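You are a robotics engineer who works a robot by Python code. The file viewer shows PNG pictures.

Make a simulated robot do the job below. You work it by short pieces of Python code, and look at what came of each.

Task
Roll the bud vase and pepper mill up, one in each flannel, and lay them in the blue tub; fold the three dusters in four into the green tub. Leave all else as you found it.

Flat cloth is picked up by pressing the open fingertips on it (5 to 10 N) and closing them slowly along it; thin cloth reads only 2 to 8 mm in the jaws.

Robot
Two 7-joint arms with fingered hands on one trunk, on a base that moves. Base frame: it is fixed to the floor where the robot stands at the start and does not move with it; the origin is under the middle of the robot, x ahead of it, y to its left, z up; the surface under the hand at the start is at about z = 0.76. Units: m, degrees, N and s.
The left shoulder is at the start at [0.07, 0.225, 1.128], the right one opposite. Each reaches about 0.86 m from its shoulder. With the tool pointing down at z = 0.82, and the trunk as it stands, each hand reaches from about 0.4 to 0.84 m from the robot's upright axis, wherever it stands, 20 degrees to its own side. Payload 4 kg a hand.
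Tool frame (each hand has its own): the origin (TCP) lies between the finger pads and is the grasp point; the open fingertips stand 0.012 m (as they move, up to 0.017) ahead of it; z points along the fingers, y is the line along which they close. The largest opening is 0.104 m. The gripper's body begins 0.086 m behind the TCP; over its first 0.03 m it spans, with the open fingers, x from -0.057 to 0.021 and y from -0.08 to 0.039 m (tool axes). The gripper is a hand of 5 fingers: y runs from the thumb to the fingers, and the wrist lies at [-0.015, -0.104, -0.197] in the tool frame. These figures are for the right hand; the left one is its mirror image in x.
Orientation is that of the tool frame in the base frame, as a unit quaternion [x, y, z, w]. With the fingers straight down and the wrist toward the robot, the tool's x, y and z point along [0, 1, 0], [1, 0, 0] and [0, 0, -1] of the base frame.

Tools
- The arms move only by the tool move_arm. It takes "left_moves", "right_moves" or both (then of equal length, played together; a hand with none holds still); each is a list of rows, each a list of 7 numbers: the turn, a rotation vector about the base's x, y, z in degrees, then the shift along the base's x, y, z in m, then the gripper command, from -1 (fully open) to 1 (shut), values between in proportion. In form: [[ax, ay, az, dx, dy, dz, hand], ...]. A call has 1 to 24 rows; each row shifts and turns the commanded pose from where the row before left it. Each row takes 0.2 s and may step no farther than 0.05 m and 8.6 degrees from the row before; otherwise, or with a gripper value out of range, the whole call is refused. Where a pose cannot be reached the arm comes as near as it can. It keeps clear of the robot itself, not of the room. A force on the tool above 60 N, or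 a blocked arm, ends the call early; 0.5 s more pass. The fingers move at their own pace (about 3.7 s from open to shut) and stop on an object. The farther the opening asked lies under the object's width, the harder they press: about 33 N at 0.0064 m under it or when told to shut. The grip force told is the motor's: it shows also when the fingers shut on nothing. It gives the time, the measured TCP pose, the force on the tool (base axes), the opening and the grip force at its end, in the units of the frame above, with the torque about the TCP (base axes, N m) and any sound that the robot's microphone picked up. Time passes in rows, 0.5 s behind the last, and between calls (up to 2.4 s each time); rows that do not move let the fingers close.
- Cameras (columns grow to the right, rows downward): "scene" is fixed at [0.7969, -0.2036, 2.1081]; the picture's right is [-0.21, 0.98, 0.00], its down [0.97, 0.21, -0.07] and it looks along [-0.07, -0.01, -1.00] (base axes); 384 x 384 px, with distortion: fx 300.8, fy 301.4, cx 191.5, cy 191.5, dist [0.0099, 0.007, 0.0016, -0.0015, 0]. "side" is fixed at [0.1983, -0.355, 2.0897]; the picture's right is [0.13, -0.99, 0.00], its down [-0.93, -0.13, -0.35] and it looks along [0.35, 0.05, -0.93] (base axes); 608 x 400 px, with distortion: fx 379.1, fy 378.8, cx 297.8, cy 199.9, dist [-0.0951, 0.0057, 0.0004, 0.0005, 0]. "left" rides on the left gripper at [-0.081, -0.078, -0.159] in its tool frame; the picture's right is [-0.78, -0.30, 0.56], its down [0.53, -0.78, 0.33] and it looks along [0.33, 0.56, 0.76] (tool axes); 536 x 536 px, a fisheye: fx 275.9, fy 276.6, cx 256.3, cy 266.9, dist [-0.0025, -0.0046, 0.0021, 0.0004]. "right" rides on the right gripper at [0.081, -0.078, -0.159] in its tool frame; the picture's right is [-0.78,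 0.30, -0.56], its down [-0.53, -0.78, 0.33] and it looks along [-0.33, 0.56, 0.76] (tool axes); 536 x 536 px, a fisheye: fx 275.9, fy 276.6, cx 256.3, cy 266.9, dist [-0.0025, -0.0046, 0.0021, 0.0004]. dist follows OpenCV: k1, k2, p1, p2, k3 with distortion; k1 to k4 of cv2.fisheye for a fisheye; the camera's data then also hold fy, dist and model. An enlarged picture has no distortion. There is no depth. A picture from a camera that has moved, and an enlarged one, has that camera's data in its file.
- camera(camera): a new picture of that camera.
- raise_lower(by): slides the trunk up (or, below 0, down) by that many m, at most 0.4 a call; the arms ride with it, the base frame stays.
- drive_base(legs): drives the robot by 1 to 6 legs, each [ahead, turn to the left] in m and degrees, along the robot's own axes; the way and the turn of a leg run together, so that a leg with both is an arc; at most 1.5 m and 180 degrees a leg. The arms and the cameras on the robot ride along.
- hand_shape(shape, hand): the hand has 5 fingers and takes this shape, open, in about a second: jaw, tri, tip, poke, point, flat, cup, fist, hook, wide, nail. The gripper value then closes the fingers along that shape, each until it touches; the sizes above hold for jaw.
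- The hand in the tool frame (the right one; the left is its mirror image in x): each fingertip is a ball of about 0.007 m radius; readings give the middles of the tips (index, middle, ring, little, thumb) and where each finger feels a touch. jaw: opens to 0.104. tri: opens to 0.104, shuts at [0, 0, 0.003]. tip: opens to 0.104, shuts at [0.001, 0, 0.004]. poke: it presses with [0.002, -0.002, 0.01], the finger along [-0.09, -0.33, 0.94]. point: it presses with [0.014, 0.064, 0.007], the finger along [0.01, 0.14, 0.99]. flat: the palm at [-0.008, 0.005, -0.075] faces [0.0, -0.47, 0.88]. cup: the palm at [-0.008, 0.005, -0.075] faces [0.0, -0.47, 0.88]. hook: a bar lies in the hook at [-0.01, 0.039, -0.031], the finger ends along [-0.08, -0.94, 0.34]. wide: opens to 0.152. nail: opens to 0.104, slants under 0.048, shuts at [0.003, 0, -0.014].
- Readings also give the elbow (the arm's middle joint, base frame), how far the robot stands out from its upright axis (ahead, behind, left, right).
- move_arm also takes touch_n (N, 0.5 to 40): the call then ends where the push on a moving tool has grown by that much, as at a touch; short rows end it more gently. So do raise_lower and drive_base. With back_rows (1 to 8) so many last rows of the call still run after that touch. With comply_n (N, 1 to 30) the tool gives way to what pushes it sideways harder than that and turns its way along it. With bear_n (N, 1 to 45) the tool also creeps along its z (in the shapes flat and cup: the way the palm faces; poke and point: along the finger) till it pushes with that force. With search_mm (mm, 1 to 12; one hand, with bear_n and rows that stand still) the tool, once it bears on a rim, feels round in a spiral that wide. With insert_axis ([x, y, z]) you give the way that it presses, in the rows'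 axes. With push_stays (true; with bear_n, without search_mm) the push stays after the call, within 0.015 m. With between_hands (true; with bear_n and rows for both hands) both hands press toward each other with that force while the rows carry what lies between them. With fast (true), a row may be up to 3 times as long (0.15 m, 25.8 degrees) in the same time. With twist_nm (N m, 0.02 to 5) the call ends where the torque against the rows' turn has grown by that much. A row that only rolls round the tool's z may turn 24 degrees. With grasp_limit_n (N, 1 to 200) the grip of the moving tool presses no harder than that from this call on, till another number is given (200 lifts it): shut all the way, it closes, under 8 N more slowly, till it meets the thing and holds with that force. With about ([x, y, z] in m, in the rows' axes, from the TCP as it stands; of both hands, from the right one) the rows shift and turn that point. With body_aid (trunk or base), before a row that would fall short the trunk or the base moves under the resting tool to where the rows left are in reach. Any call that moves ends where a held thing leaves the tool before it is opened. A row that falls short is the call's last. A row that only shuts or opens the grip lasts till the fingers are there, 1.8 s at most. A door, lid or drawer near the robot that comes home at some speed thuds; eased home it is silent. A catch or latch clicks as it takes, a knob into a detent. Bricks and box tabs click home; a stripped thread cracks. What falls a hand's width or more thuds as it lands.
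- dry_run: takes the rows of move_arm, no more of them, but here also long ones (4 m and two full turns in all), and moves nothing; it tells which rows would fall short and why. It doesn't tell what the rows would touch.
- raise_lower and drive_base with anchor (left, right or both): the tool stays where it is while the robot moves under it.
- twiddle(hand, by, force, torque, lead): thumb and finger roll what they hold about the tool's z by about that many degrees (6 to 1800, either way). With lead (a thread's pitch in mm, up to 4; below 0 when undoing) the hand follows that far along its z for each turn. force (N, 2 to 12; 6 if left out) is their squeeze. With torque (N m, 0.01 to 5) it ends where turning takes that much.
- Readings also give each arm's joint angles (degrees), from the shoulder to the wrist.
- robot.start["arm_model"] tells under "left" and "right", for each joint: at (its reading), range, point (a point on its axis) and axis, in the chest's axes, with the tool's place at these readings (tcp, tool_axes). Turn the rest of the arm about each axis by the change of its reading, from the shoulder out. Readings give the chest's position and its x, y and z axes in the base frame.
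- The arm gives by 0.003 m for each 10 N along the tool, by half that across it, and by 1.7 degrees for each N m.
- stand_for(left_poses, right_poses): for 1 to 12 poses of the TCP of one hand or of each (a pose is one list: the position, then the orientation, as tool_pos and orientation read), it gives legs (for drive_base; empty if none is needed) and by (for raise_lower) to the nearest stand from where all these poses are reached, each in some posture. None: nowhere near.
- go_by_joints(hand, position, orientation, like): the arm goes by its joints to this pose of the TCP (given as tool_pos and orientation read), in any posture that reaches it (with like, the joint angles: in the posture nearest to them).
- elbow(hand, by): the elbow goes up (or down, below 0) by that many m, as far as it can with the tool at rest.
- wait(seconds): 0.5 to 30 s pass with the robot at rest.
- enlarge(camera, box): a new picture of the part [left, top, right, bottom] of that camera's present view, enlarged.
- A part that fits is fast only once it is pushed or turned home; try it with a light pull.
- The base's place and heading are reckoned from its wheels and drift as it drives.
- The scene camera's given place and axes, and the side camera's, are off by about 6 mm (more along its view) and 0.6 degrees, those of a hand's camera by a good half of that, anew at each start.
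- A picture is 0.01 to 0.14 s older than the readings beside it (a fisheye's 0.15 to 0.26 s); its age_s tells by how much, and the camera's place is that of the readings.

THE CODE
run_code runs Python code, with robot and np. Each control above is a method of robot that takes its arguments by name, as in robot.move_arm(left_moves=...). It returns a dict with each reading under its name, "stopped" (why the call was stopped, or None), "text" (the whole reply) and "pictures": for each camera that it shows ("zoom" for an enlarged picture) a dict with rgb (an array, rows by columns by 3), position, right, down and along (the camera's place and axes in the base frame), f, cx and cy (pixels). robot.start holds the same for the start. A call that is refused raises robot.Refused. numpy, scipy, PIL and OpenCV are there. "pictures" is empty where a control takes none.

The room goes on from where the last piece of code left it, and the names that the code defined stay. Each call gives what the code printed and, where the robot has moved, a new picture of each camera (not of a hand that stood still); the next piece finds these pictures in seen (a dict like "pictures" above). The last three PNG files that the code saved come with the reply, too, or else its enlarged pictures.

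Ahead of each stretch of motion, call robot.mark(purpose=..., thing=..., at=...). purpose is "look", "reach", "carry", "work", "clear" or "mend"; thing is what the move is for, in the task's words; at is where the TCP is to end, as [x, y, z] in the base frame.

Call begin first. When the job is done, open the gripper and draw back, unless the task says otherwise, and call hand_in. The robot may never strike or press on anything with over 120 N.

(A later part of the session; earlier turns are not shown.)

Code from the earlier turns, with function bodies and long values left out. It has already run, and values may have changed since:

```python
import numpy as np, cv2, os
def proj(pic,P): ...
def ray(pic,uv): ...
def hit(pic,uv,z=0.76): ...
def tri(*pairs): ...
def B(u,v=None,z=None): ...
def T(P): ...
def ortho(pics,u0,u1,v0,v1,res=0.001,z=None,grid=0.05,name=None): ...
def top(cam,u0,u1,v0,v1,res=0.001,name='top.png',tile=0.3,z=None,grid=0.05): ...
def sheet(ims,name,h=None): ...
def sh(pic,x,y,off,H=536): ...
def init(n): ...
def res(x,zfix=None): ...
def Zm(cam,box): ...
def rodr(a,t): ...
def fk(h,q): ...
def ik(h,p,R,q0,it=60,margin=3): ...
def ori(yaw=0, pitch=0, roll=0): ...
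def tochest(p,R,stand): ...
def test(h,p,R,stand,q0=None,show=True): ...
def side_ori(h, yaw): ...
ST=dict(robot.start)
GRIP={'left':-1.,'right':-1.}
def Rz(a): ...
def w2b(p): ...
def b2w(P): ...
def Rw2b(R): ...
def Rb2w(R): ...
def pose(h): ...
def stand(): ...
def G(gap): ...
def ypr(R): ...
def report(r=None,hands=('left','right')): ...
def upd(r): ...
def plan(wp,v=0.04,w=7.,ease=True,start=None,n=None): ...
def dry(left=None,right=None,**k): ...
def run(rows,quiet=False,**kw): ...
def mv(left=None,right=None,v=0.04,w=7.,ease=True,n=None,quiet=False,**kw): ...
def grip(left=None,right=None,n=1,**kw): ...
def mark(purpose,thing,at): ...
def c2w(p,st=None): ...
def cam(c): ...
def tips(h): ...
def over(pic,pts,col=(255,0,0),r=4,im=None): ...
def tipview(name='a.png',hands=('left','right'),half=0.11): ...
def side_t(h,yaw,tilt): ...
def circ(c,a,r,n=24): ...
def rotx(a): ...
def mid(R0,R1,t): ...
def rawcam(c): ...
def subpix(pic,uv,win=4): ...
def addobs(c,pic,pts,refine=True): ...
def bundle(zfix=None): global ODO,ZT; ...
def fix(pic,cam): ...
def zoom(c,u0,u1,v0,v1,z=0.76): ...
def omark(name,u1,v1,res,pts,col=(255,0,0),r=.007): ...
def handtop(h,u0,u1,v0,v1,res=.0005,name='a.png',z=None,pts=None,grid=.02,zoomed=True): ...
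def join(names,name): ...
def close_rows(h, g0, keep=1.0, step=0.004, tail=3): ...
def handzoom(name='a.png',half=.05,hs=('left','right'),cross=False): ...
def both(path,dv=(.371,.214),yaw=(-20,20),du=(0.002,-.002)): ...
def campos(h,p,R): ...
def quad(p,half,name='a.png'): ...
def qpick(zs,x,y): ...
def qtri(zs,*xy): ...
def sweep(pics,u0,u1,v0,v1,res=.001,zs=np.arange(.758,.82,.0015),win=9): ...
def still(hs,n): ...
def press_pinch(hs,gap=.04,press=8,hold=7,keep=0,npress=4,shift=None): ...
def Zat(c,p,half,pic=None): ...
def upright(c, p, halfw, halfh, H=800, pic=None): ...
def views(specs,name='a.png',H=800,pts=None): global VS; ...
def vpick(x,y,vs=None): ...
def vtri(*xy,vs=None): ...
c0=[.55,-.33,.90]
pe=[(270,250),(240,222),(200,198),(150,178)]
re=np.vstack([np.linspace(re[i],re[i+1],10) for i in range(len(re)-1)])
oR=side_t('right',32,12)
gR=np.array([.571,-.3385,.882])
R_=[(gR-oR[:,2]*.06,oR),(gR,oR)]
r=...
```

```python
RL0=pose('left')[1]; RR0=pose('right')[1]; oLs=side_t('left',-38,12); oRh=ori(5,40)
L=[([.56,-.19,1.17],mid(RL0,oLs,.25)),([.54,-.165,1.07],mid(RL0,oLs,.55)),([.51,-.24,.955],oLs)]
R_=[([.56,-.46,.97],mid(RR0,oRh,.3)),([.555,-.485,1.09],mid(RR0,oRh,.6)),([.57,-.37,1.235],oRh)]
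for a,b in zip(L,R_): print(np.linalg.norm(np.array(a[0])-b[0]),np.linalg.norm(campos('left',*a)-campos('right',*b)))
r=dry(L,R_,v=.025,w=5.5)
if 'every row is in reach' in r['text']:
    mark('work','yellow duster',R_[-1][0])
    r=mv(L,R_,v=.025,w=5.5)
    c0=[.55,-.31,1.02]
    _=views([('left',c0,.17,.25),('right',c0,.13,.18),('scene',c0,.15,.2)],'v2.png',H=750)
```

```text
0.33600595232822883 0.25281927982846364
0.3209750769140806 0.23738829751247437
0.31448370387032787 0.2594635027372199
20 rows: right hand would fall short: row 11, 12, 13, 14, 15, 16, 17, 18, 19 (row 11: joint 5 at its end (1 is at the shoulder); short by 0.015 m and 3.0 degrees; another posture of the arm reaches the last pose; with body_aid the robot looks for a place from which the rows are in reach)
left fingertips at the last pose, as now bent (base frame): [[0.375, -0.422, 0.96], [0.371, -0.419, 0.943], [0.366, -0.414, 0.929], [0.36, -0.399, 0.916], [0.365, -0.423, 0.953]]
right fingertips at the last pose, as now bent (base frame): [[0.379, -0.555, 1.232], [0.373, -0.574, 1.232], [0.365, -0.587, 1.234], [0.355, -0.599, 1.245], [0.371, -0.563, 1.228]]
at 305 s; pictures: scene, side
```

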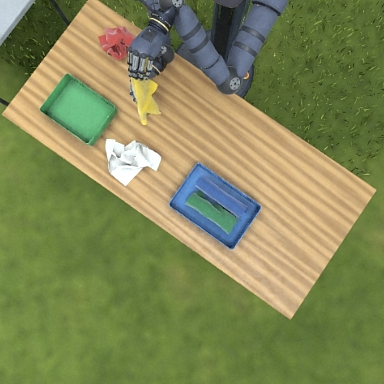

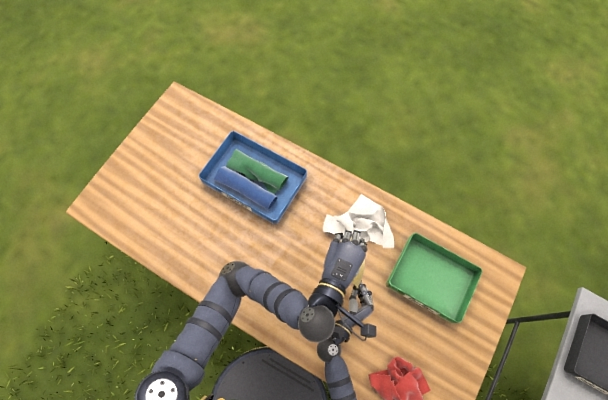

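```python
def fromchest(p,R,st=None):
    ru,rv,hd,zc=st or stand(); M=Rz(hd); return M@p+[ru,rv,zc],M@R
def jpath(h,p,R,qguess,n=8):
    q0=np.array(ST[h+'_joint angles']); q1,e,mar=test(h,p,R,stand(),qguess)
    out=[]; p0,R0=pose(h); pf,Rf=fromchest(*fk(h,q0)[:2]); pe,Re=fromchest(*fk(h,q1)[:2])
    for t in np.linspace(0,1,n+1)[1:]:
        pp,RR=fromchest(*fk(h,q0+(q1-q0)*t)[:2]); out.append((pp+(1-t)*(p0-pf)+t*(np.array(p)-pe),RR))
    out[-1]=(np.array(p,float),R); return out
JP=jpath('right',[.57,-.37,1.235],oRh,[60,50,-60,115,20,-75,60])
for p,R in JP: print(p,ypr(R))
r=dry(right=JP,v=.025,w=5.5)
```

```text
right [ 0.57  -0.37   1.235] err 0.000 mar 17 [ 91.  36. -72. 127.  25. -92.  76.] elbow [ 0.35 -0.41  1.24] wrist [ 0.35 -0.1   1.32]
[ 0.5809 -0.2644  1.0276] [-39.   12.6  97.3]
[ 0.534  -0.1987  1.1215] [-18.4  29.  101. ]
[ 0.4749 -0.1563  1.1527] [ 8.  40.8 85.8]
[ 0.4416 -0.1453  1.1395] [34.3 40.2 58.8]
[ 0.4501 -0.167   1.1162] [45.5 31.2 35.2]
[ 0.4918 -0.2172  1.1159] [40.7 24.5 16.9]
[ 0.5415 -0.288   1.1564] [26.1 27.3  3.4]
[ 0.57  -0.37   1.235] [ 5. 40. -0.]
39 rows: right hand would fall short: row 16, 17, 18, 19, 20 (row 16: joint 3, 5 at its end (1 is at the shoulder); short by 0.033 m and 10.0 degrees; another posture of the arm reaches the last pose; with body_aid the robot looks for a place from which the rows are in reach)
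right fingertips at the last pose, as now bent (base frame): [[0.379, -0.555, 1.232], [0.373, -0.574, 1.232], [0.365, -0.587, 1.234], [0.355, -0.599, 1.245], [0.371, -0.562, 1.227]]
at 305 s; pictures: scene, side
```

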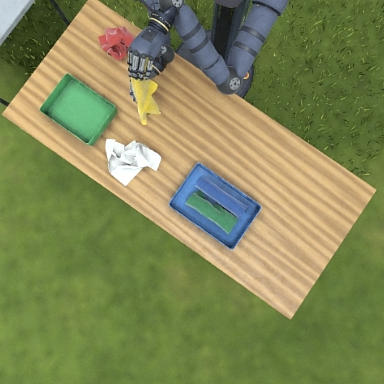

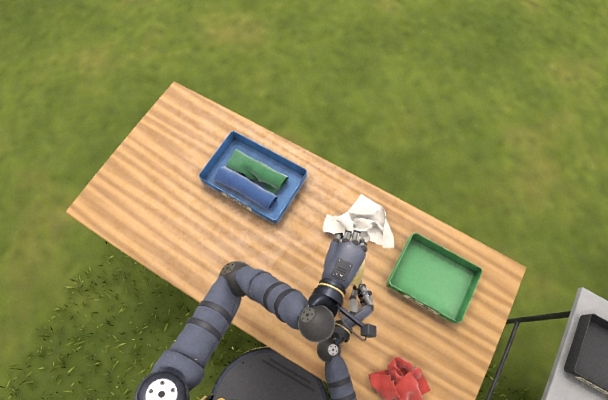

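```python
def dq(left=None,right=None,**k):
    import io,contextlib
    with contextlib.redirect_stdout(io.StringIO()) as s: r=dry(left,right,**k)
    t=s.getvalue().split('\n')[0]; print(t[:260]); return 'every row is in reach' in t
for yw,tl in((75,15),(85,15),(95,15),(85,5),(85,25)):
    for yh in(5,25):
        R_=[([.55,-.45,.96],side_t('right',yw,tl)),([.555,-.485,1.09],mid(side_t('right',yw,tl),ori(yh,40),.55)),([.57,-.37,1.235],ori(yh,40))]
        print(yw,tl,yh,end=' '); dq(right=R_,v=.035,w=7.5)
```

```text
75 15 5 19 rows: right hand would fall short: row 12, 13, 14, 15, 16, 17, 18, 19 (row 12: joint 3, 5 at its end (1 is at the shoulder); short by 0.012 m and 3.0 degrees; another posture of the arm reaches the last pose; with body_aid the robot looks for a place from w
75 15 25 19 rows: right hand would fall short: row 14, 15, 16, 17, 18, 19 (row 14: joint 3, 5 at its end (1 is at the shoulder); short by 0.016 m and 4.0 degrees; another posture of the arm reaches the last pose; with body_aid the robot looks for a place from which the
85 15 5 20 rows: every row is in reach
85 15 25 20 rows: every row is in reach
95 15 5 22 rows: every row is in reach
95 15 25 22 rows: every row is in reach
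85 5 5 21 rows: every row is in reach
85 5 25 21 rows: every row is in reach
85 25 5 20 rows: right hand would fall short: row 12, 13, 14, 15, 16, 17, 18, 19, 20 (row 12: joint 3, 5 at its end (1 is at the shoulder); short by 0.007 m and 2.0 degrees; another posture of the arm reaches the last pose; with body_aid the robot looks for a place fr
85 25 25 20 rows: right hand would fall short: row 14, 15, 16, 17, 18, 19 (row 14: joint 3, 5 at its end (1 is at the shoulder); short by 0.019 m and 5.0 degrees; another posture of the arm reaches the last pose; with body_aid the robot looks for a place from which the
at 305 s; pictures: scene, side
```

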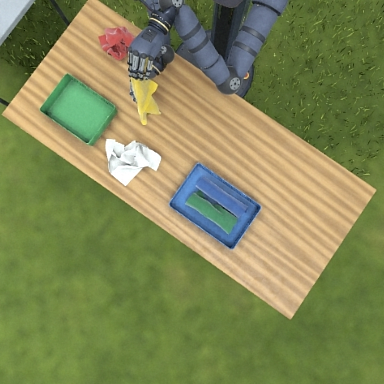

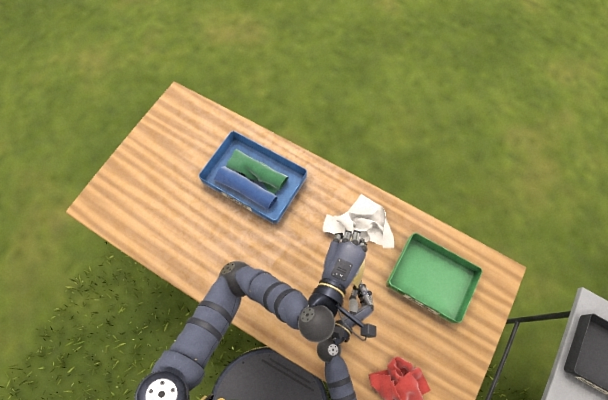

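```python
oLs=side_t('left',-68,15); oRh=ori(25,40); Rm=side_t('right',90,8)
L=[([.56,-.20,1.18],mid(RL0,oLs,.3)),([.54,-.17,1.07],mid(RL0,oLs,.65)),([.53,-.24,.955],oLs)]
R_=[([.555,-.44,.96],Rm),([.555,-.485,1.09],mid(Rm,oRh,.55)),([.57,-.37,1.235],oRh)]
for a,b in zip(L,R_): print(np.linalg.norm(np.array(a[0])-b[0]),np.linalg.norm(campos('left',*a)-campos('right',*b)))
if dq(L,R_,v=.028,w=6.5):
    mark('work','yellow duster',R_[-1][0])
    r=mv(L,R_,v=.028,w=6.5)
    c0=[.55,-.31,1.02]
    _=views([('left',c0,.17,.25),('right',c0,.13,.18),('scene',c0,.15,.2)],'v2.png',H=750)
```

```text
0.3256148031032987 0.41368773868721365
0.31599050618649915 0.3971765312239312
0.31128764832546774 0.3196473094781038
25 rows: every row is in reach
left p [ 0.5299 -0.2406  0.9552] ypr [ 22.2   0.  -74.9] F [-5.1  1.  -1.8] gap 0.0000 gf 19.8 q [ -1.  16. -16. 116.  32. -32.  65.] elb [0.08 0.   0.91]
right p [ 0.5703 -0.3696  1.2353] ypr [24.8 39.8  0.1] F [-0.3  0.1 -1. ] gap 0.0000 gf 19.7 q [ 81.  46. -60. 126.  35. -67.  58.] elb [ 0.33 -0.75  1.2 ]
  > left joints allow a turn about the tool's z of: [320.0, -130.0]
  > right joints allow a turn about the tool's z of: [110.0, -220.0]
[510, 541, 562]
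at 314 s; pictures: scene, right, left, side, v2.png
```

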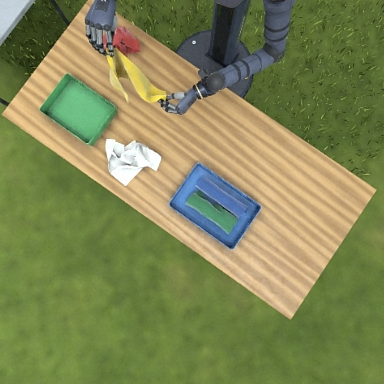

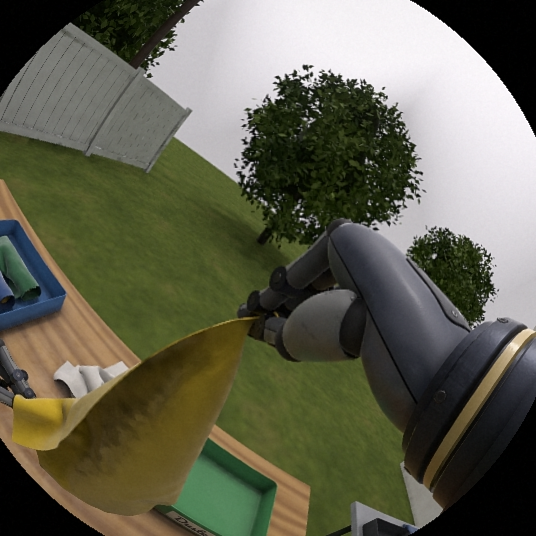

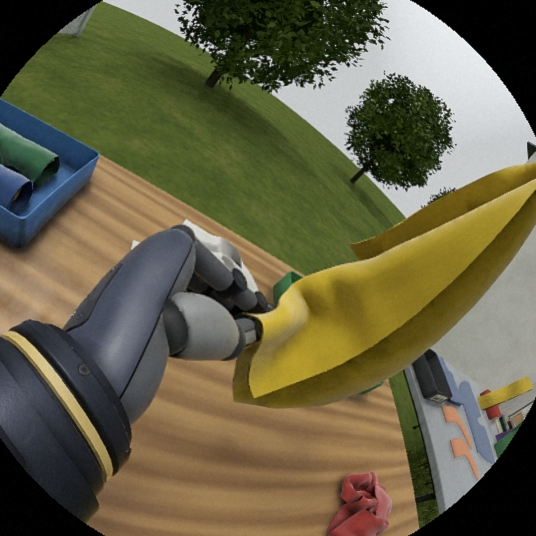

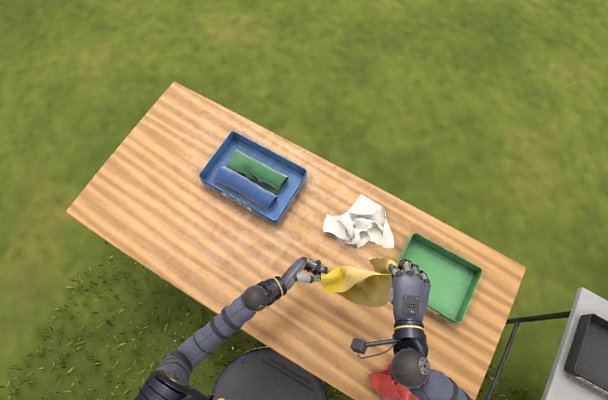

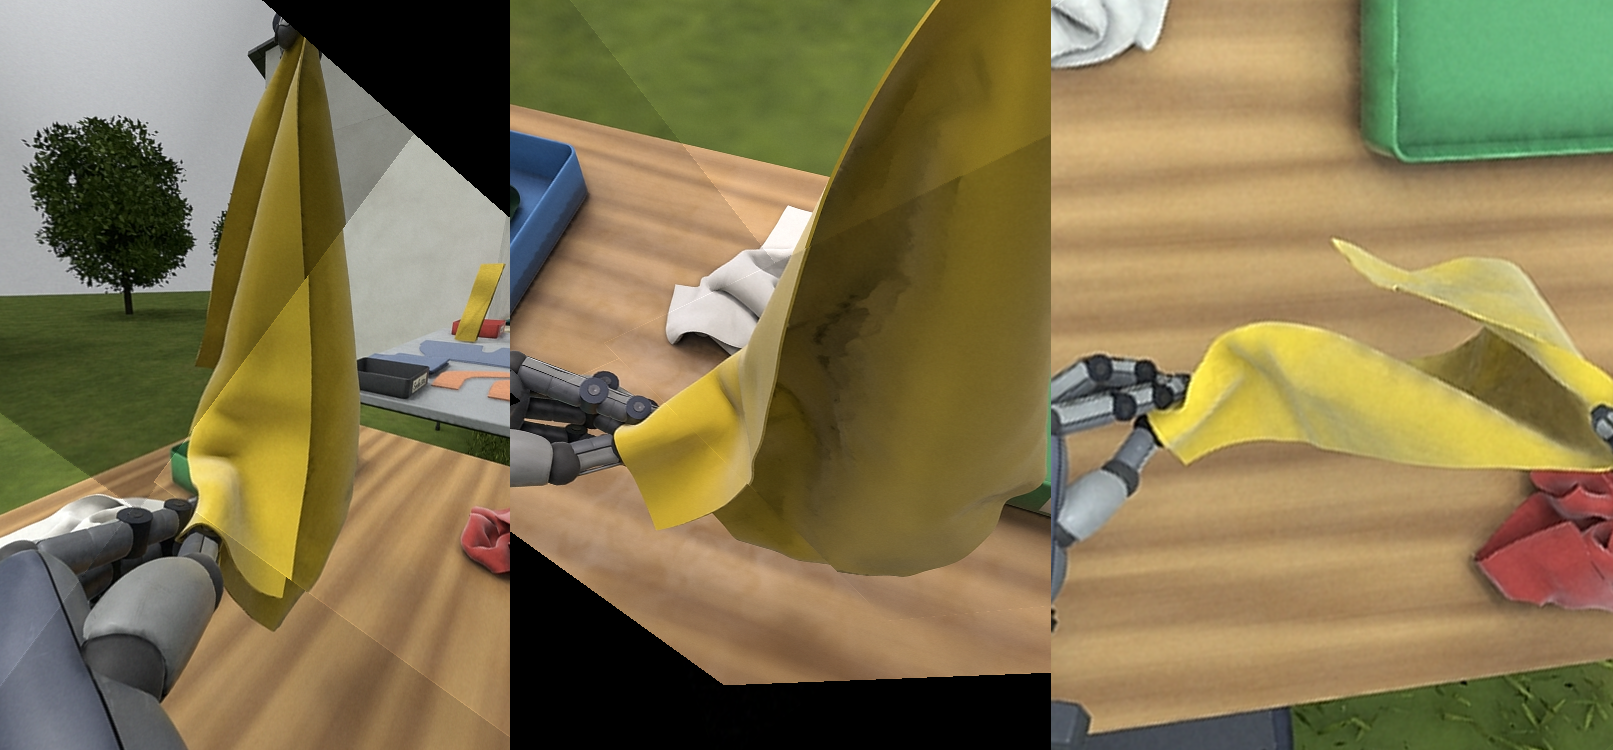

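```python
p,R=pose('left')
mark('clear','yellow duster',p+[-.02,.03,-.03])
r=mv([(p+[0,0,0.0],None,G(.05))],n=5,ease=False,quiet=True)
r=mv([(p+[-.015,.025,-.03],None,G(.05))],v=.01)
```

```text
left p [ 0.5154 -0.2157  0.9249] ypr [ 22.2   0.1 -74.8] F [-4.1 -0.2 -2.2] gap 0.0504 gf 0.0 q [ -5.  22. -17. 114.  38. -25.  62.] elb [0.06 0.03 0.92]
  > left joints allow a turn about the tool's z of: [320.0, -140.0]
at 317 s; pictures: scene, left, side
```

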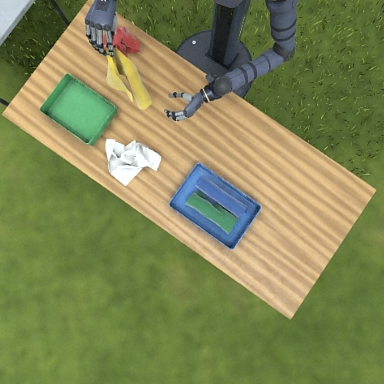

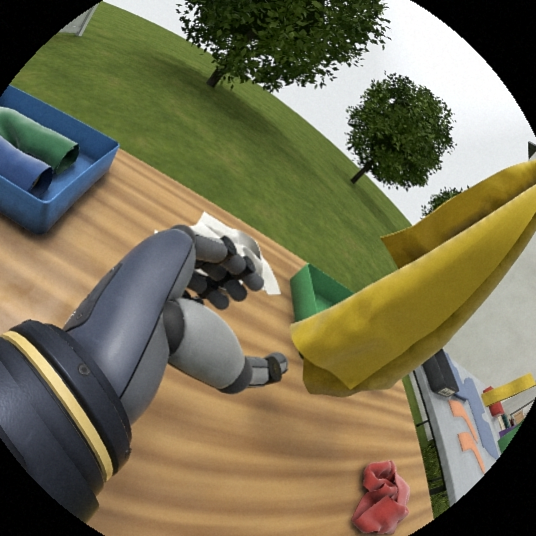

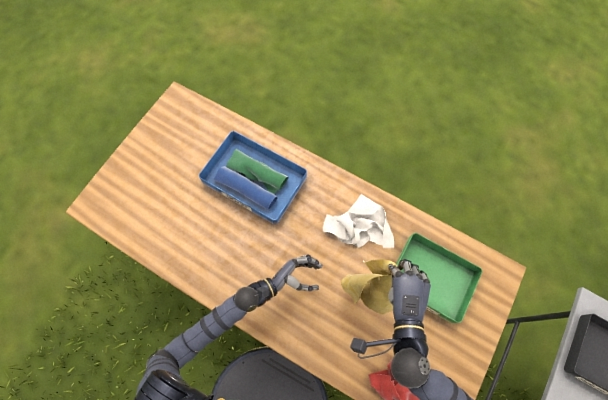

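```python
c0=[.56,-.35,.96]
_=views([('left',c0,.13,.19),('right',c0,.1,.14),('scene',c0,.12,.16),('side',c0,.12,.16)],'v1.png',H=700)
```

```text
[478, 500, 524, 524]
at 321 s; pictures: none, as the robot has not moved
```

View /workdir/runs/start0/v1.png

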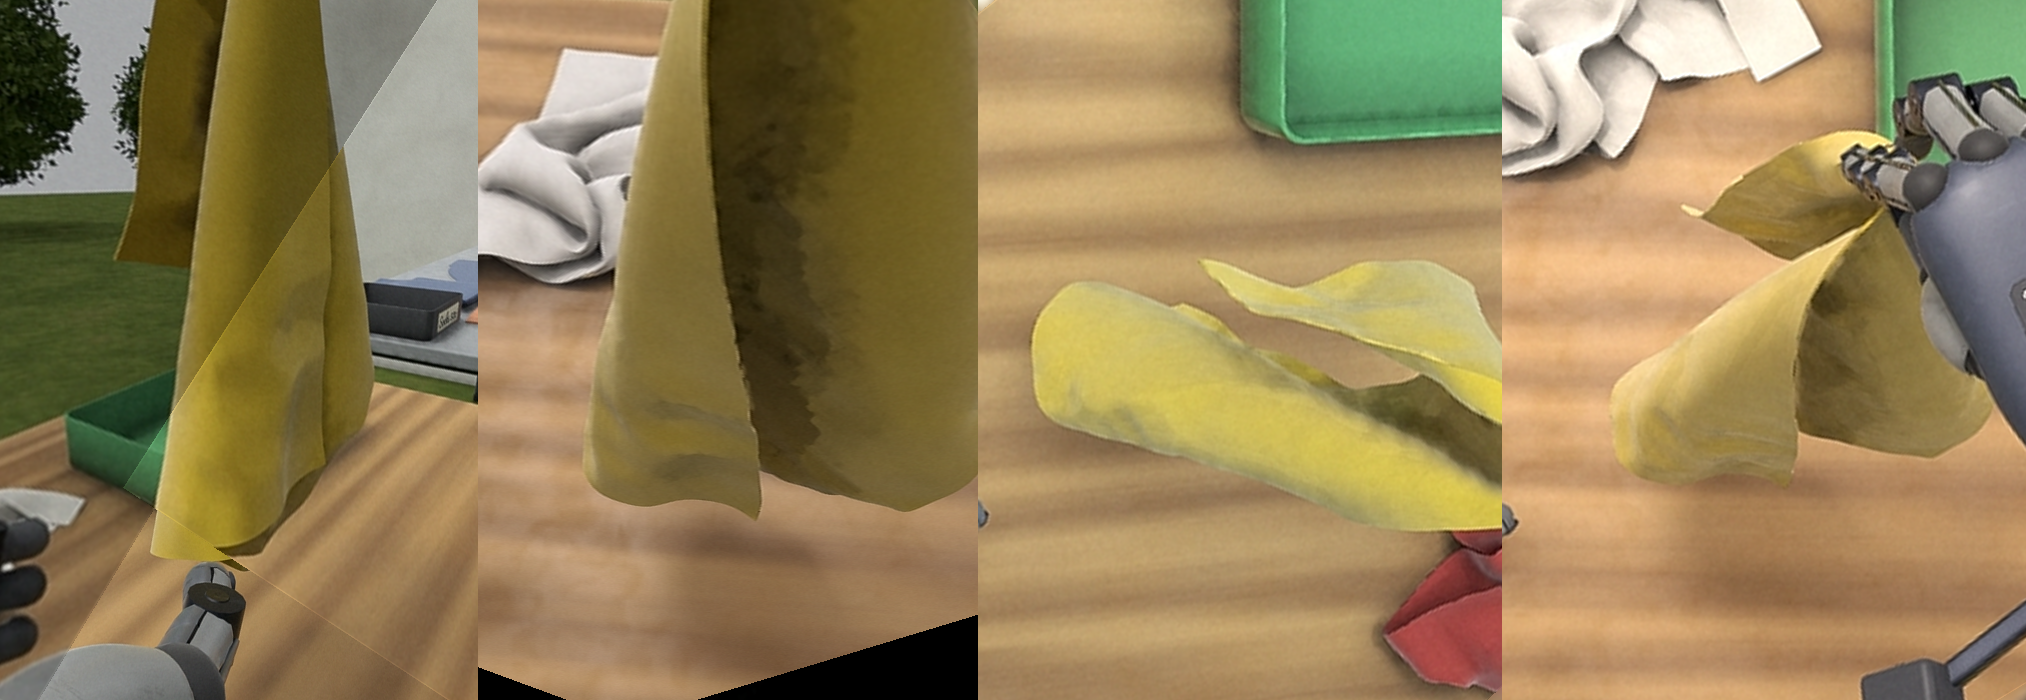

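```python
def along(pe,re,vs=None):
    re=np.array(re,float); re=np.vstack([np.linspace(re[i],re[i+1],12) for i in range(len(re)-1)]); out=[]
    for q in pe:
        b=min((tri(vpick(*q,vs=vs),vpick(*x,vs=vs)) for x in re),key=lambda t:t[1][0]); print(q,T(b[0]),np.round(b[1],4)); out.append(T(b[0]))
    return np.array(out)
print('E'); Ec=vtri((322,467),(757,520),(1788,487))
print('K'); Kc=vtri((115,260),(1200,261),(1683,207))
print('short edge'); along([(1760,478),(1720,473),(1690,484),(1650,480),(1620,455)],[(322,467),(295,485),(285,505),(265,535),(220,555),(155,555)])
print('long edge'); along([(1795,440),(1795,400),(1800,340)],[(322,467),(323,400),(326,300),(330,200)])
print(pose('right')[0],np.linalg.norm(pose('right')[0]-Ec),np.linalg.norm(pose('right')[0]-Kc))
```

```text
E
[ 0.51   -0.3662  0.8968] [0.0041 0.0006 0.0036]
K
[ 0.6119 -0.3112  1.009 ] [0.0011 0.0008 0.0017]
short edge
(1760, 478) [ 0.5096 -0.3533  0.9029] [0.0002 0.0002]
(1720, 473) [ 0.5118 -0.3343  0.9024] [0.0002 0.0002]
(1690, 484) [ 0.5054 -0.3197  0.9089] [0. 0.]
(1650, 480) [ 0.5094 -0.3016  0.8921] [0.0004 0.0004]
(1620, 455) [ 0.5234 -0.287   0.8836] [0.0004 0.0004]
long edge
(1795, 440) [ 0.5145 -0.3621  0.9818] [0.0002 0.0002]
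(1795, 400) [ 0.5178 -0.3583  1.0396] [0.004 0.004]
(1800, 340) [ 0.5335 -0.3652  1.0408] [0.015 0.015]
[ 0.5698 -0.3693  1.2351] 0.34352207780447536 0.23718426081687372
at 321 s; pictures: none, as the robot has not moved
```

```python
for yw in(-25,-35,-45):
    for pos in([.63,-.30,1.235],[.62,-.36,1.235]):
        test('right',pos,ori(yw,40),stand(),ST['right_joint angles']); dq(right=[(pos,ori(yw,40))],v=.02,w=4)
for yw,tl in((-10,15),(-25,15),(-10,35),(-25,35)):
    test('left',[.59,-.29,.91],side_t('left',yw,tl),stand(),ST['left_joint angles'])
```

```text
right [ 0.63  -0.3    1.235] err 0.000 mar 7 [ 112.    5.  -99.   92.   38. -108.  102.] elbow [ 0.38 -0.23  1.35] wrist [0.43 0.07 1.32]
14 rows: every row is in reach
right [ 0.62  -0.36   1.235] err 0.000 mar 8 [ 115.   15. -102.  103.   40. -107.  105.] elbow [ 0.36 -0.29  1.36] wrist [0.42 0.01 1.32]
14 rows: every row is in reach
right [ 0.63  -0.3    1.235] err 0.000 mar 7 [ 120.   -3. -110.   82.   52. -108.  110.] elbow [ 0.36 -0.19  1.39] wrist [0.45 0.1  1.32]
17 rows: every row is in reach
right [ 0.62  -0.36   1.235] err 0.000 mar 9 [ 124.    6. -113.   95.   55. -106.  114.] elbow [ 0.35 -0.24  1.41] wrist [0.44 0.04 1.32]
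17 rows: every row is in reach
right [ 0.63  -0.3    1.235] err 0.000 mar 4 [ 121.  -10. -115.   72.   61. -111.  112.] elbow [ 0.35 -0.15  1.39] wrist [0.47 0.13 1.32]
19 rows: every row is in reach
right [ 0.62  -0.36   1.235] err 0.000 mar 6 [ 127.   -1. -119.   86.   65. -109.  118.] elbow [ 0.34 -0.2   1.42] wrist [0.46 0.07 1.32]
19 rows: every row is in reach
left [ 0.59 -0.29  0.91] err 0.479 mar 3 [ -5. -20.   9.  99.  32.  15. -15.] elbow [0.06 0.12 0.92] wrist [0.37 0.17 0.9 ]
left [ 0.59 -0.29  0.91] err 0.000 mar 17 [  5.  -6. -36.  94. -67. -53. 146.] elbow [0.11 0.18 0.9 ] wrist [ 0.36 -0.    0.95]
left [ 0.59 -0.29  0.91] err 0.000 mar 11 [ 18. -12. -43.  88. -56. -87. 134.] elbow [0.18 0.14 0.93] wrist [ 0.39 -0.07  1.01]
left [ 0.59 -0.29  0.91] err 0.000 mar 18 [ 14.  -5. -41.  98. -46. -75. 122.] elbow [0.17 0.18 0.91] wrist [ 0.38 -0.02  1.01]
at 325 s; pictures: scene, side
```

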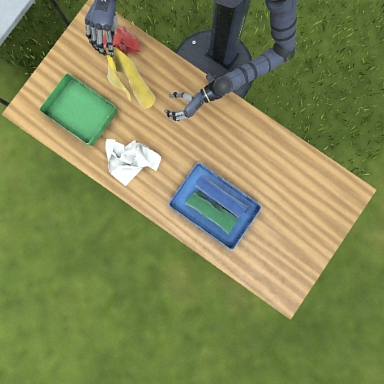

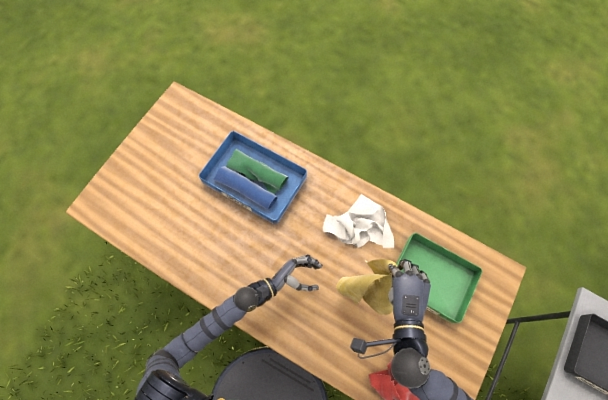

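```python
oLs=side_t('left',-24,22)
L=[([.515,-.205,.945],oLs)]; R_=[([.635,-.295,1.235],ori(-42,40))]
if dq(L,R_,v=.02,w=3.2):
    mark('reach','yellow duster corner',[.61,-.24,.91])
    r=mv(L,R_,v=.02,w=3.2)
```

```text
23 rows: every row is in reach
left p [ 0.5149 -0.2036  0.9447] ypr [ 66.1   0.  -68.3] F [-5.6  0.1 -0.6] gap 0.0504 gf 0.0 q [  3.  16. -44. 121. -49. -73. 137.] elb [ 0.1  -0.01  0.91]
right p [ 0.636  -0.295   1.2341] ypr [-41.8  40.2  -0.4] F [ 2.8  0.8 -1.4] gap 0.0000 gf 19.5 q [ 113.   -7. -104.   72.   46. -115.  105.] elb [ 0.38 -0.46  1.35]
  > left joints allow a turn about the tool's z of: [360.0, -60.0]
  > right joints allow a turn about the tool's z of: [20.0, -180.0]
at 334 s; pictures: scene, right, left, side
```

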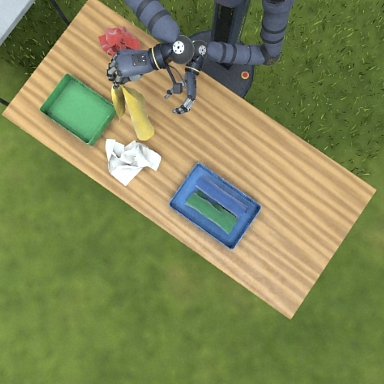

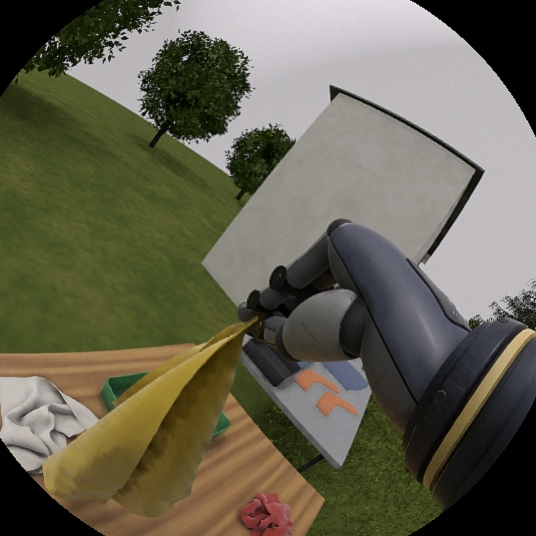

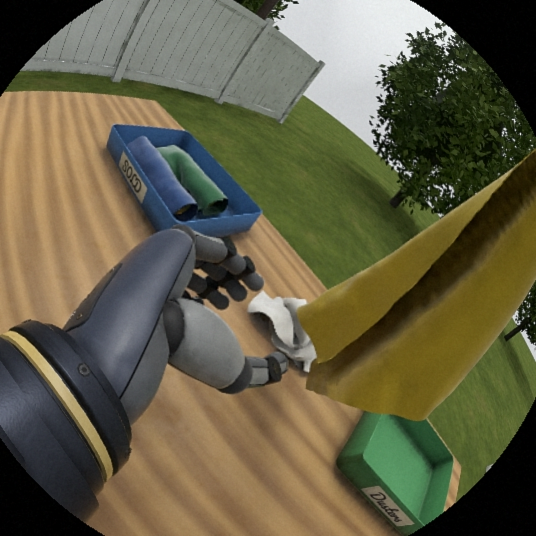

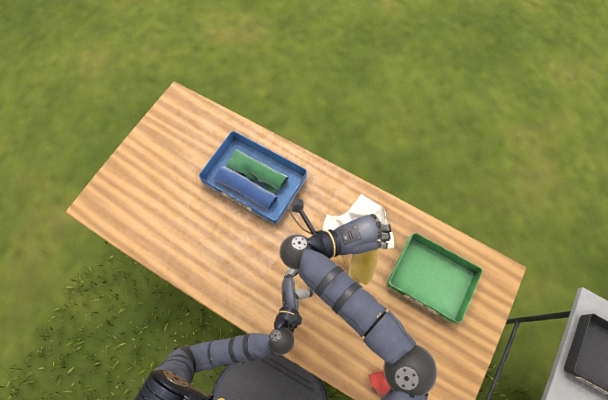

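```python
c0=[.62,-.26,.92]
_=views([('left',c0,.1,.11),('right',c0,.1,.11),('scene',c0,.11,.13),('side',c0,.11,.13)],'v1.png',H=600)
```

```text
[545, 545, 507, 507]
at 335 s; pictures: none, as the robot has not moved
```

View /workdir/runs/start0/v1.png

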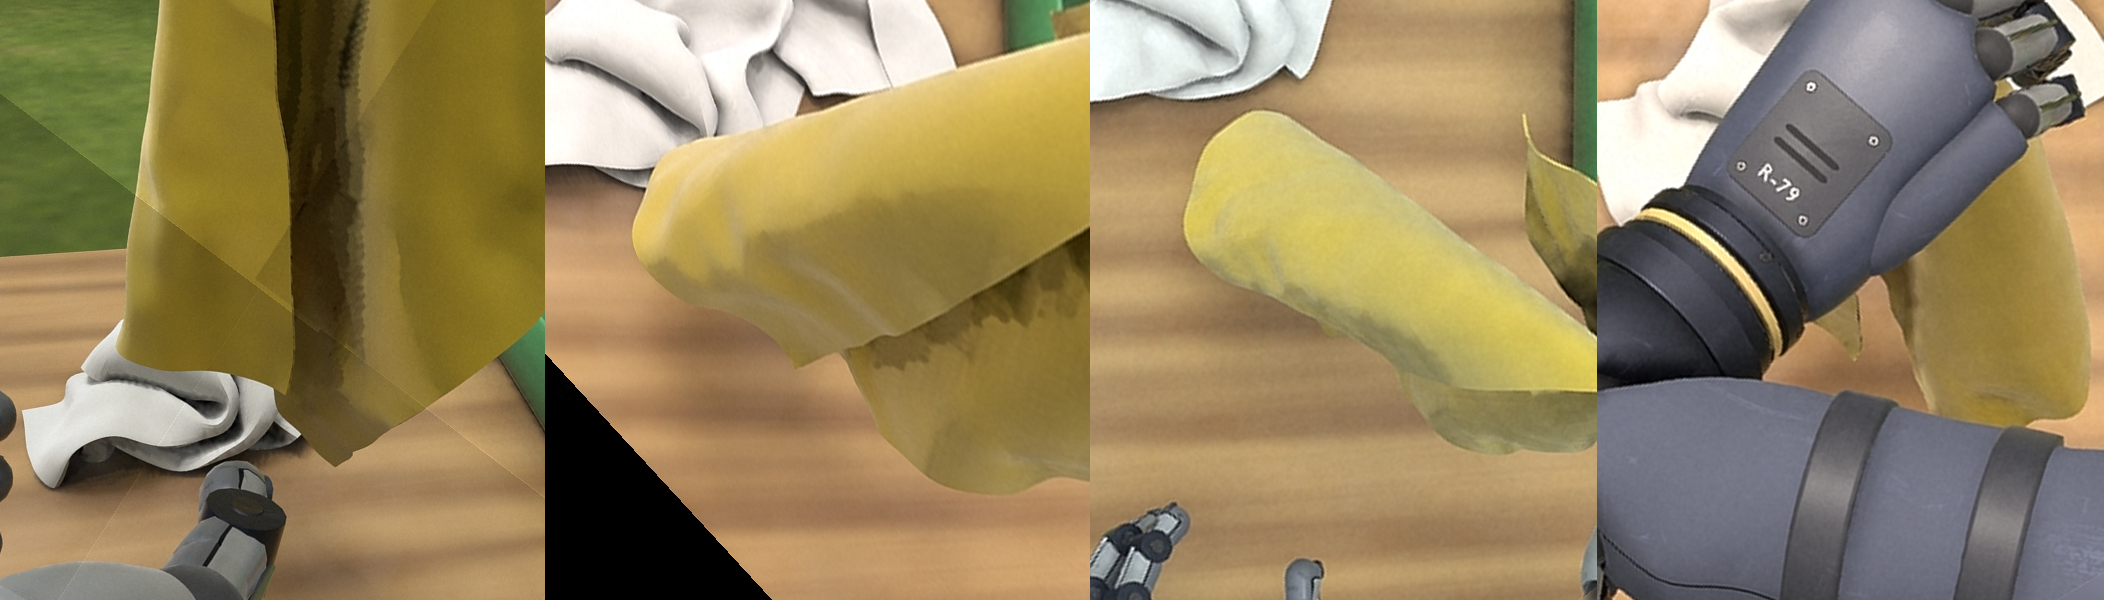

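```python
print('E'); Ec=vtri((288,394),(800,367),(1857,361))
print('short'); se=along([(775,340),(745,313),(700,303),(660,283)],[(288,394),(260,383),(230,373),(190,371),(150,365),(118,350)])
print('long'); le=along([(840,352),(890,335),(960,297)],[(288,394),(294,330),(290,230),(285,130),(275,20)])
print('right fold'); along([(930,480),(1000,494),(880,420)],[(275,405),(336,466),(380,440),(450,385),(540,315)])
```

```text
E
[ 0.5978 -0.2629  0.8933] [0.0001 0.0011 0.0011]
short
(775, 340) [ 0.6071 -0.2527  0.8923] [0.0001 0.0001]
(745, 313) [ 0.6174 -0.2409  0.8901] [0.0002 0.0002]
(700, 303) [ 0.6204 -0.223   0.8913] [0. 0.]
(660, 283) [ 0.6271 -0.2069  0.8936] [0.0001 0.0001]
long
(840, 352) [ 0.6    -0.2646  0.9313] [0.0001 0.0001]
(890, 335) [ 0.6017 -0.2619  0.9835] [0.0002 0.0002]
(960, 297) [ 0.6089 -0.2622  1.0242] [0.0031 0.0031]
right fold
(930, 480) [ 0.5542 -0.3021  0.9247] [0.0003 0.0003]
(1000, 494) [ 0.55   -0.319   0.9466] [0.0004 0.0004]
(880, 420) [ 0.5765 -0.2966  0.8911] [0.0001 0.0001]
at 335 s; pictures: none, as the robot has not moved
```

```python
gL=np.array([.606,-.2535,.910])
for yw in(-5,5,12,20):
    for tl in(10,22):
        o=side_t('left',yw,tl); print(yw,tl,end=' '); dq([(gL-o[:,2]*.06,o),(gL,o)],v=.02,w=4)
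```

```text
-5 10 11 rows: every row is in reach
-5 22 10 rows: every row is in reach
5 10 13 rows: every row is in reach
5 22 12 rows: every row is in reach
12 10 14 rows: left hand would fall short: row 11, 12, 13, 14 (row 11: the arm would meet the robot's body; short by 0.007 m and 1.0 degrees; the last pose is in reach with the trunk moved by -0.05 m; with body_aid the robot looks for a place from which the rows are
12 22 14 rows: every row is in reach
20 10 16 rows: left hand would fall short: row 11, 12, 13, 14, 15, 16 (row 11: the arm would meet the robot's body; short by 0.003 m and 2.0 degrees; the last pose is in reach with the trunk moved by -0.5 m; with body_aid the robot looks for a place from which the r
20 22 16 rows: left hand would fall short: row 11, 12 (row 11: the arm would meet the robot's body; short by 0.006 m and 4.0 degrees; the last pose is in reach with the trunk moved by 0.05 m; with body_aid the robot looks for a place from which the rows are in reach
at 335 s; pictures: scene, side
```

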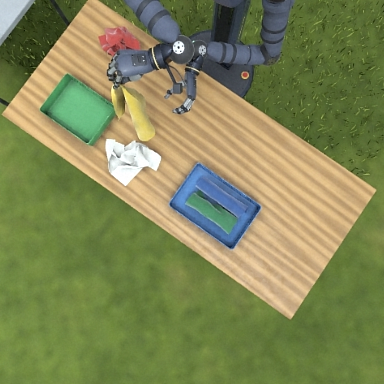

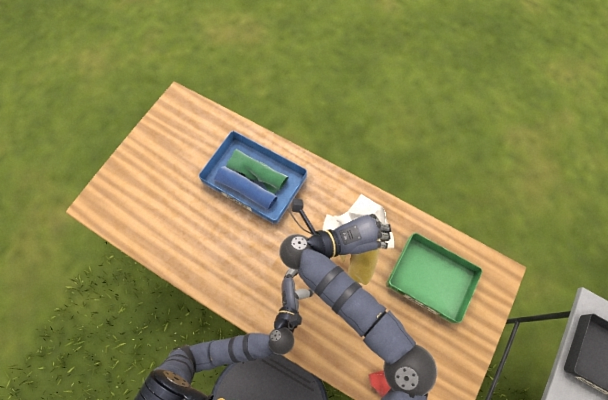

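```python
oL=side_t('left',1,18)
mark('reach','yellow duster corner',gL)
r=mv([(gL-oL[:,2]*.05+[0,.004,0],oL,G(.036)),(gL,oL)],v=.014,w=4)
_=views([('left',gL,.05,.05),('right',gL,.05,.05),('side',gL,.05,.05)],'v2.png',H=600)
```

```text
left p [ 0.6061 -0.2539  0.9097] ypr [ 90.8  -0.1 -71.9] F [-5.5  1.6 -1.7] gap 0.0341 gf 0.1 q [ 25.  -4. -54.  79. -58. -93. 162.] elb [ 0.22 -0.12  0.94]
  > left joints allow a turn about the tool's z of: [360.0, -10.0]
[600, 600, 600]
at 338 s; pictures: scene, left, side, v2.png
```

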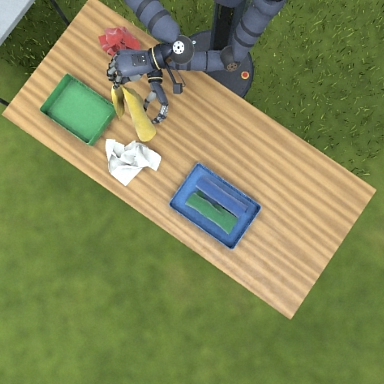

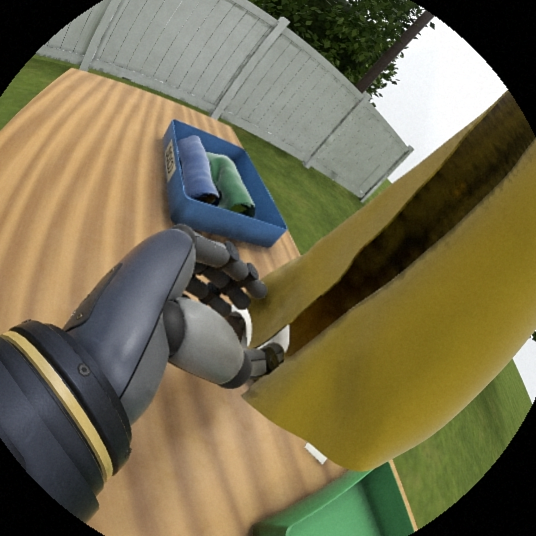

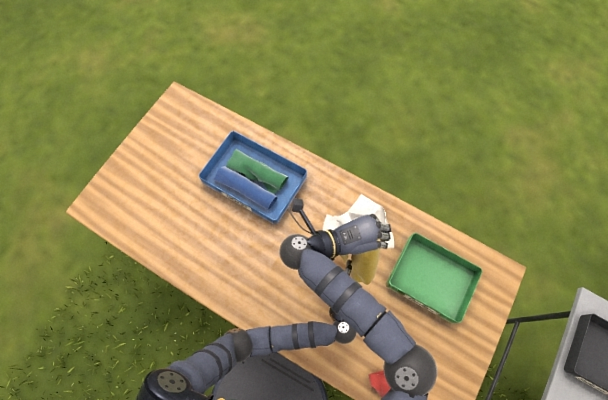

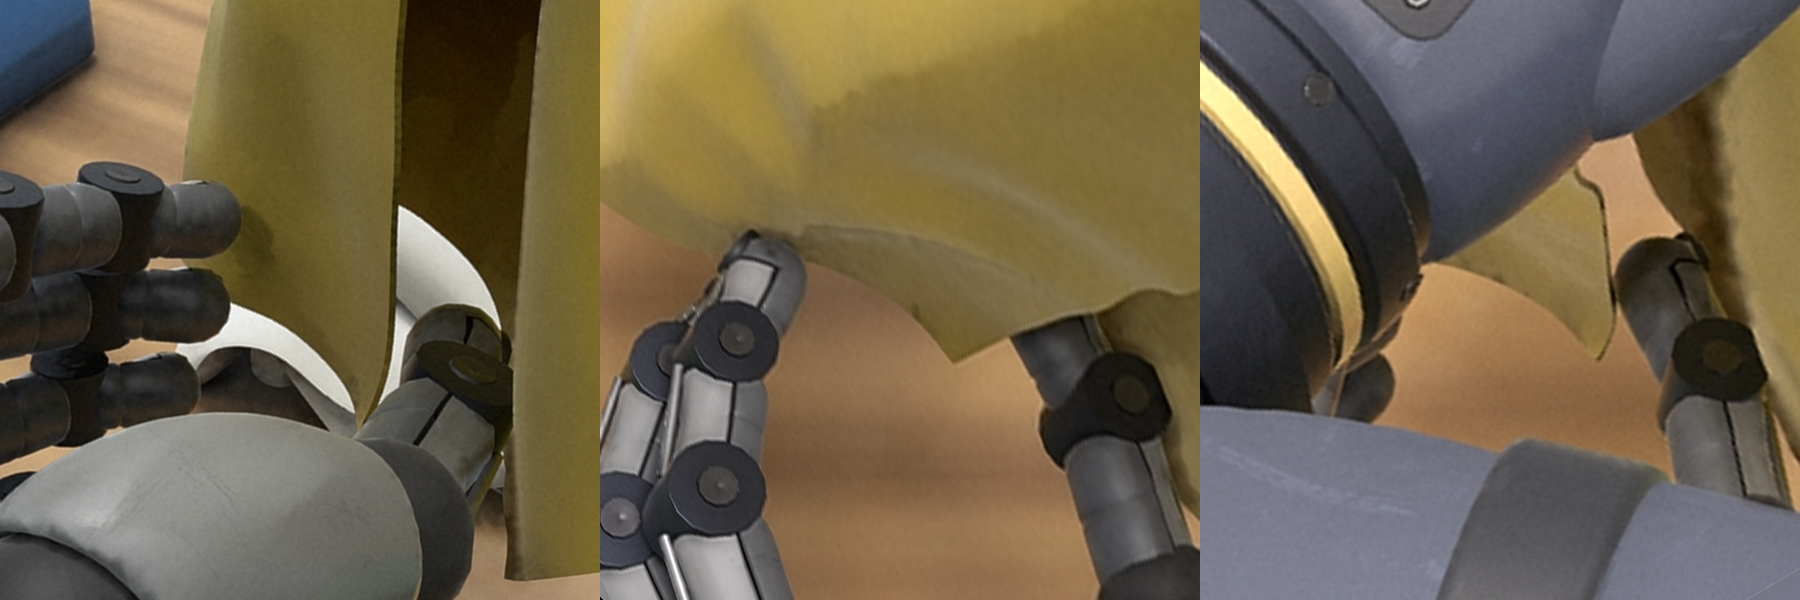

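```python
rows=close_rows('left',.036,keep=0,step=.005); rows[:5,3:6]+=B(.005,.002,0)/5
r=run({'left':rows},grasp_limit_n=20); print(ST['left_fingertips'])
_=views([('left',gL,.05,.05),('right',gL,.05,.05),('side',gL,.05,.05)],'v2.png',H=600)
```

```text
left p [ 0.6111 -0.2514  0.9098] ypr [ 90.7  -0.1 -71.8] F [-3.9 -0.8 -2. ] gap 0.0081 gf 20.3 q [ 30.  -1. -60.  78. -51. -97. 165.] elb [ 0.24 -0.1   0.95]
  > left joints allow a turn about the tool's z of: [360.0, -20.0]
[[-0.0054, 0.0119, 0.0042], [0.0106, 0.0078, 0.0013], [0.0269, 0.0058, 0.0012], [0.0415, 0.0079, -0.0129], [-0.0028, 0.0007, -0.002]]
[600, 600, 600]
at 342 s; pictures: scene, left, side, v2.png
```

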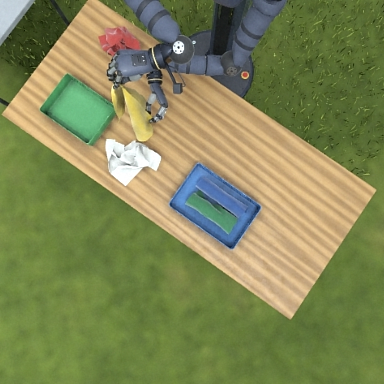

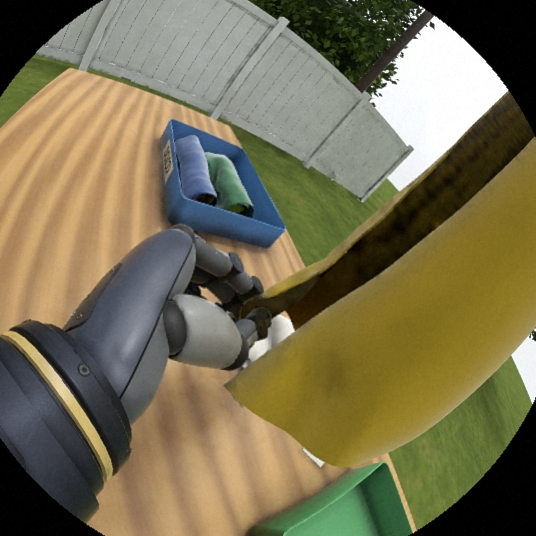

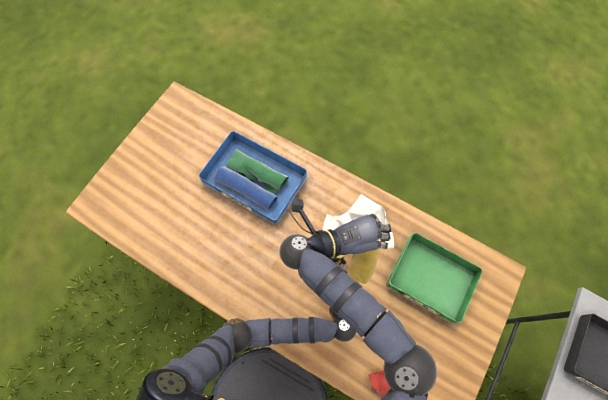

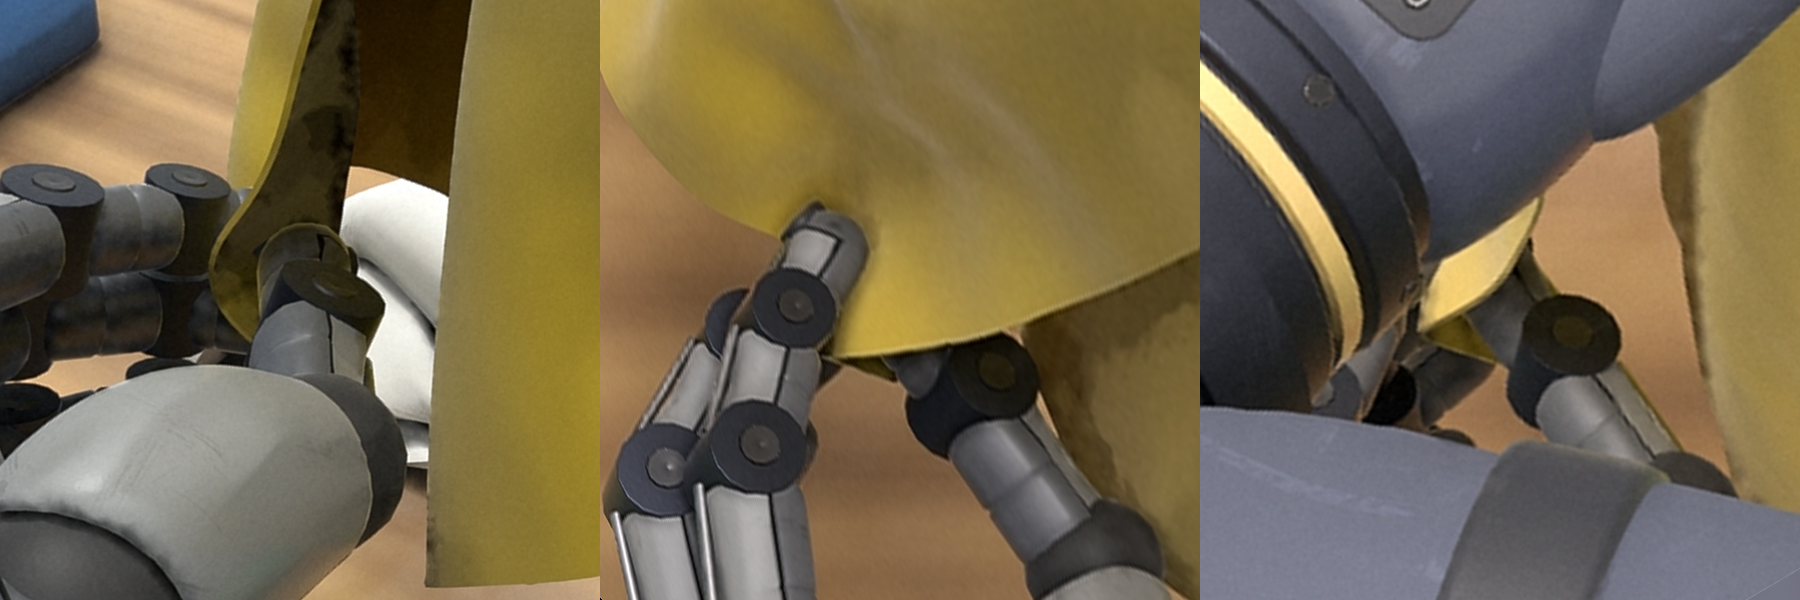

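```python
import inspect
print(pose('left')); print(pose('right')); print(GRIP)
for c in ['scene','side','left','right']:
    cam(c)
```

```text
(array([ 0.6111, -0.2514,  0.9098]), array([[-0.3127, -0.0126,  0.9498],
       [-0.0057,  0.9999,  0.0113],
       [-0.9498, -0.0019, -0.3127]]))
(array([ 0.6361, -0.2949,  1.2342]), array([[ 0.6694,  0.5697,  0.4768],
       [ 0.7429, -0.509 , -0.4348],
       [-0.005 ,  0.6452, -0.764 ]]))
{'left': 1.0, 'right': 1.0}
at 342 s; pictures: none, as the robot has not moved
```

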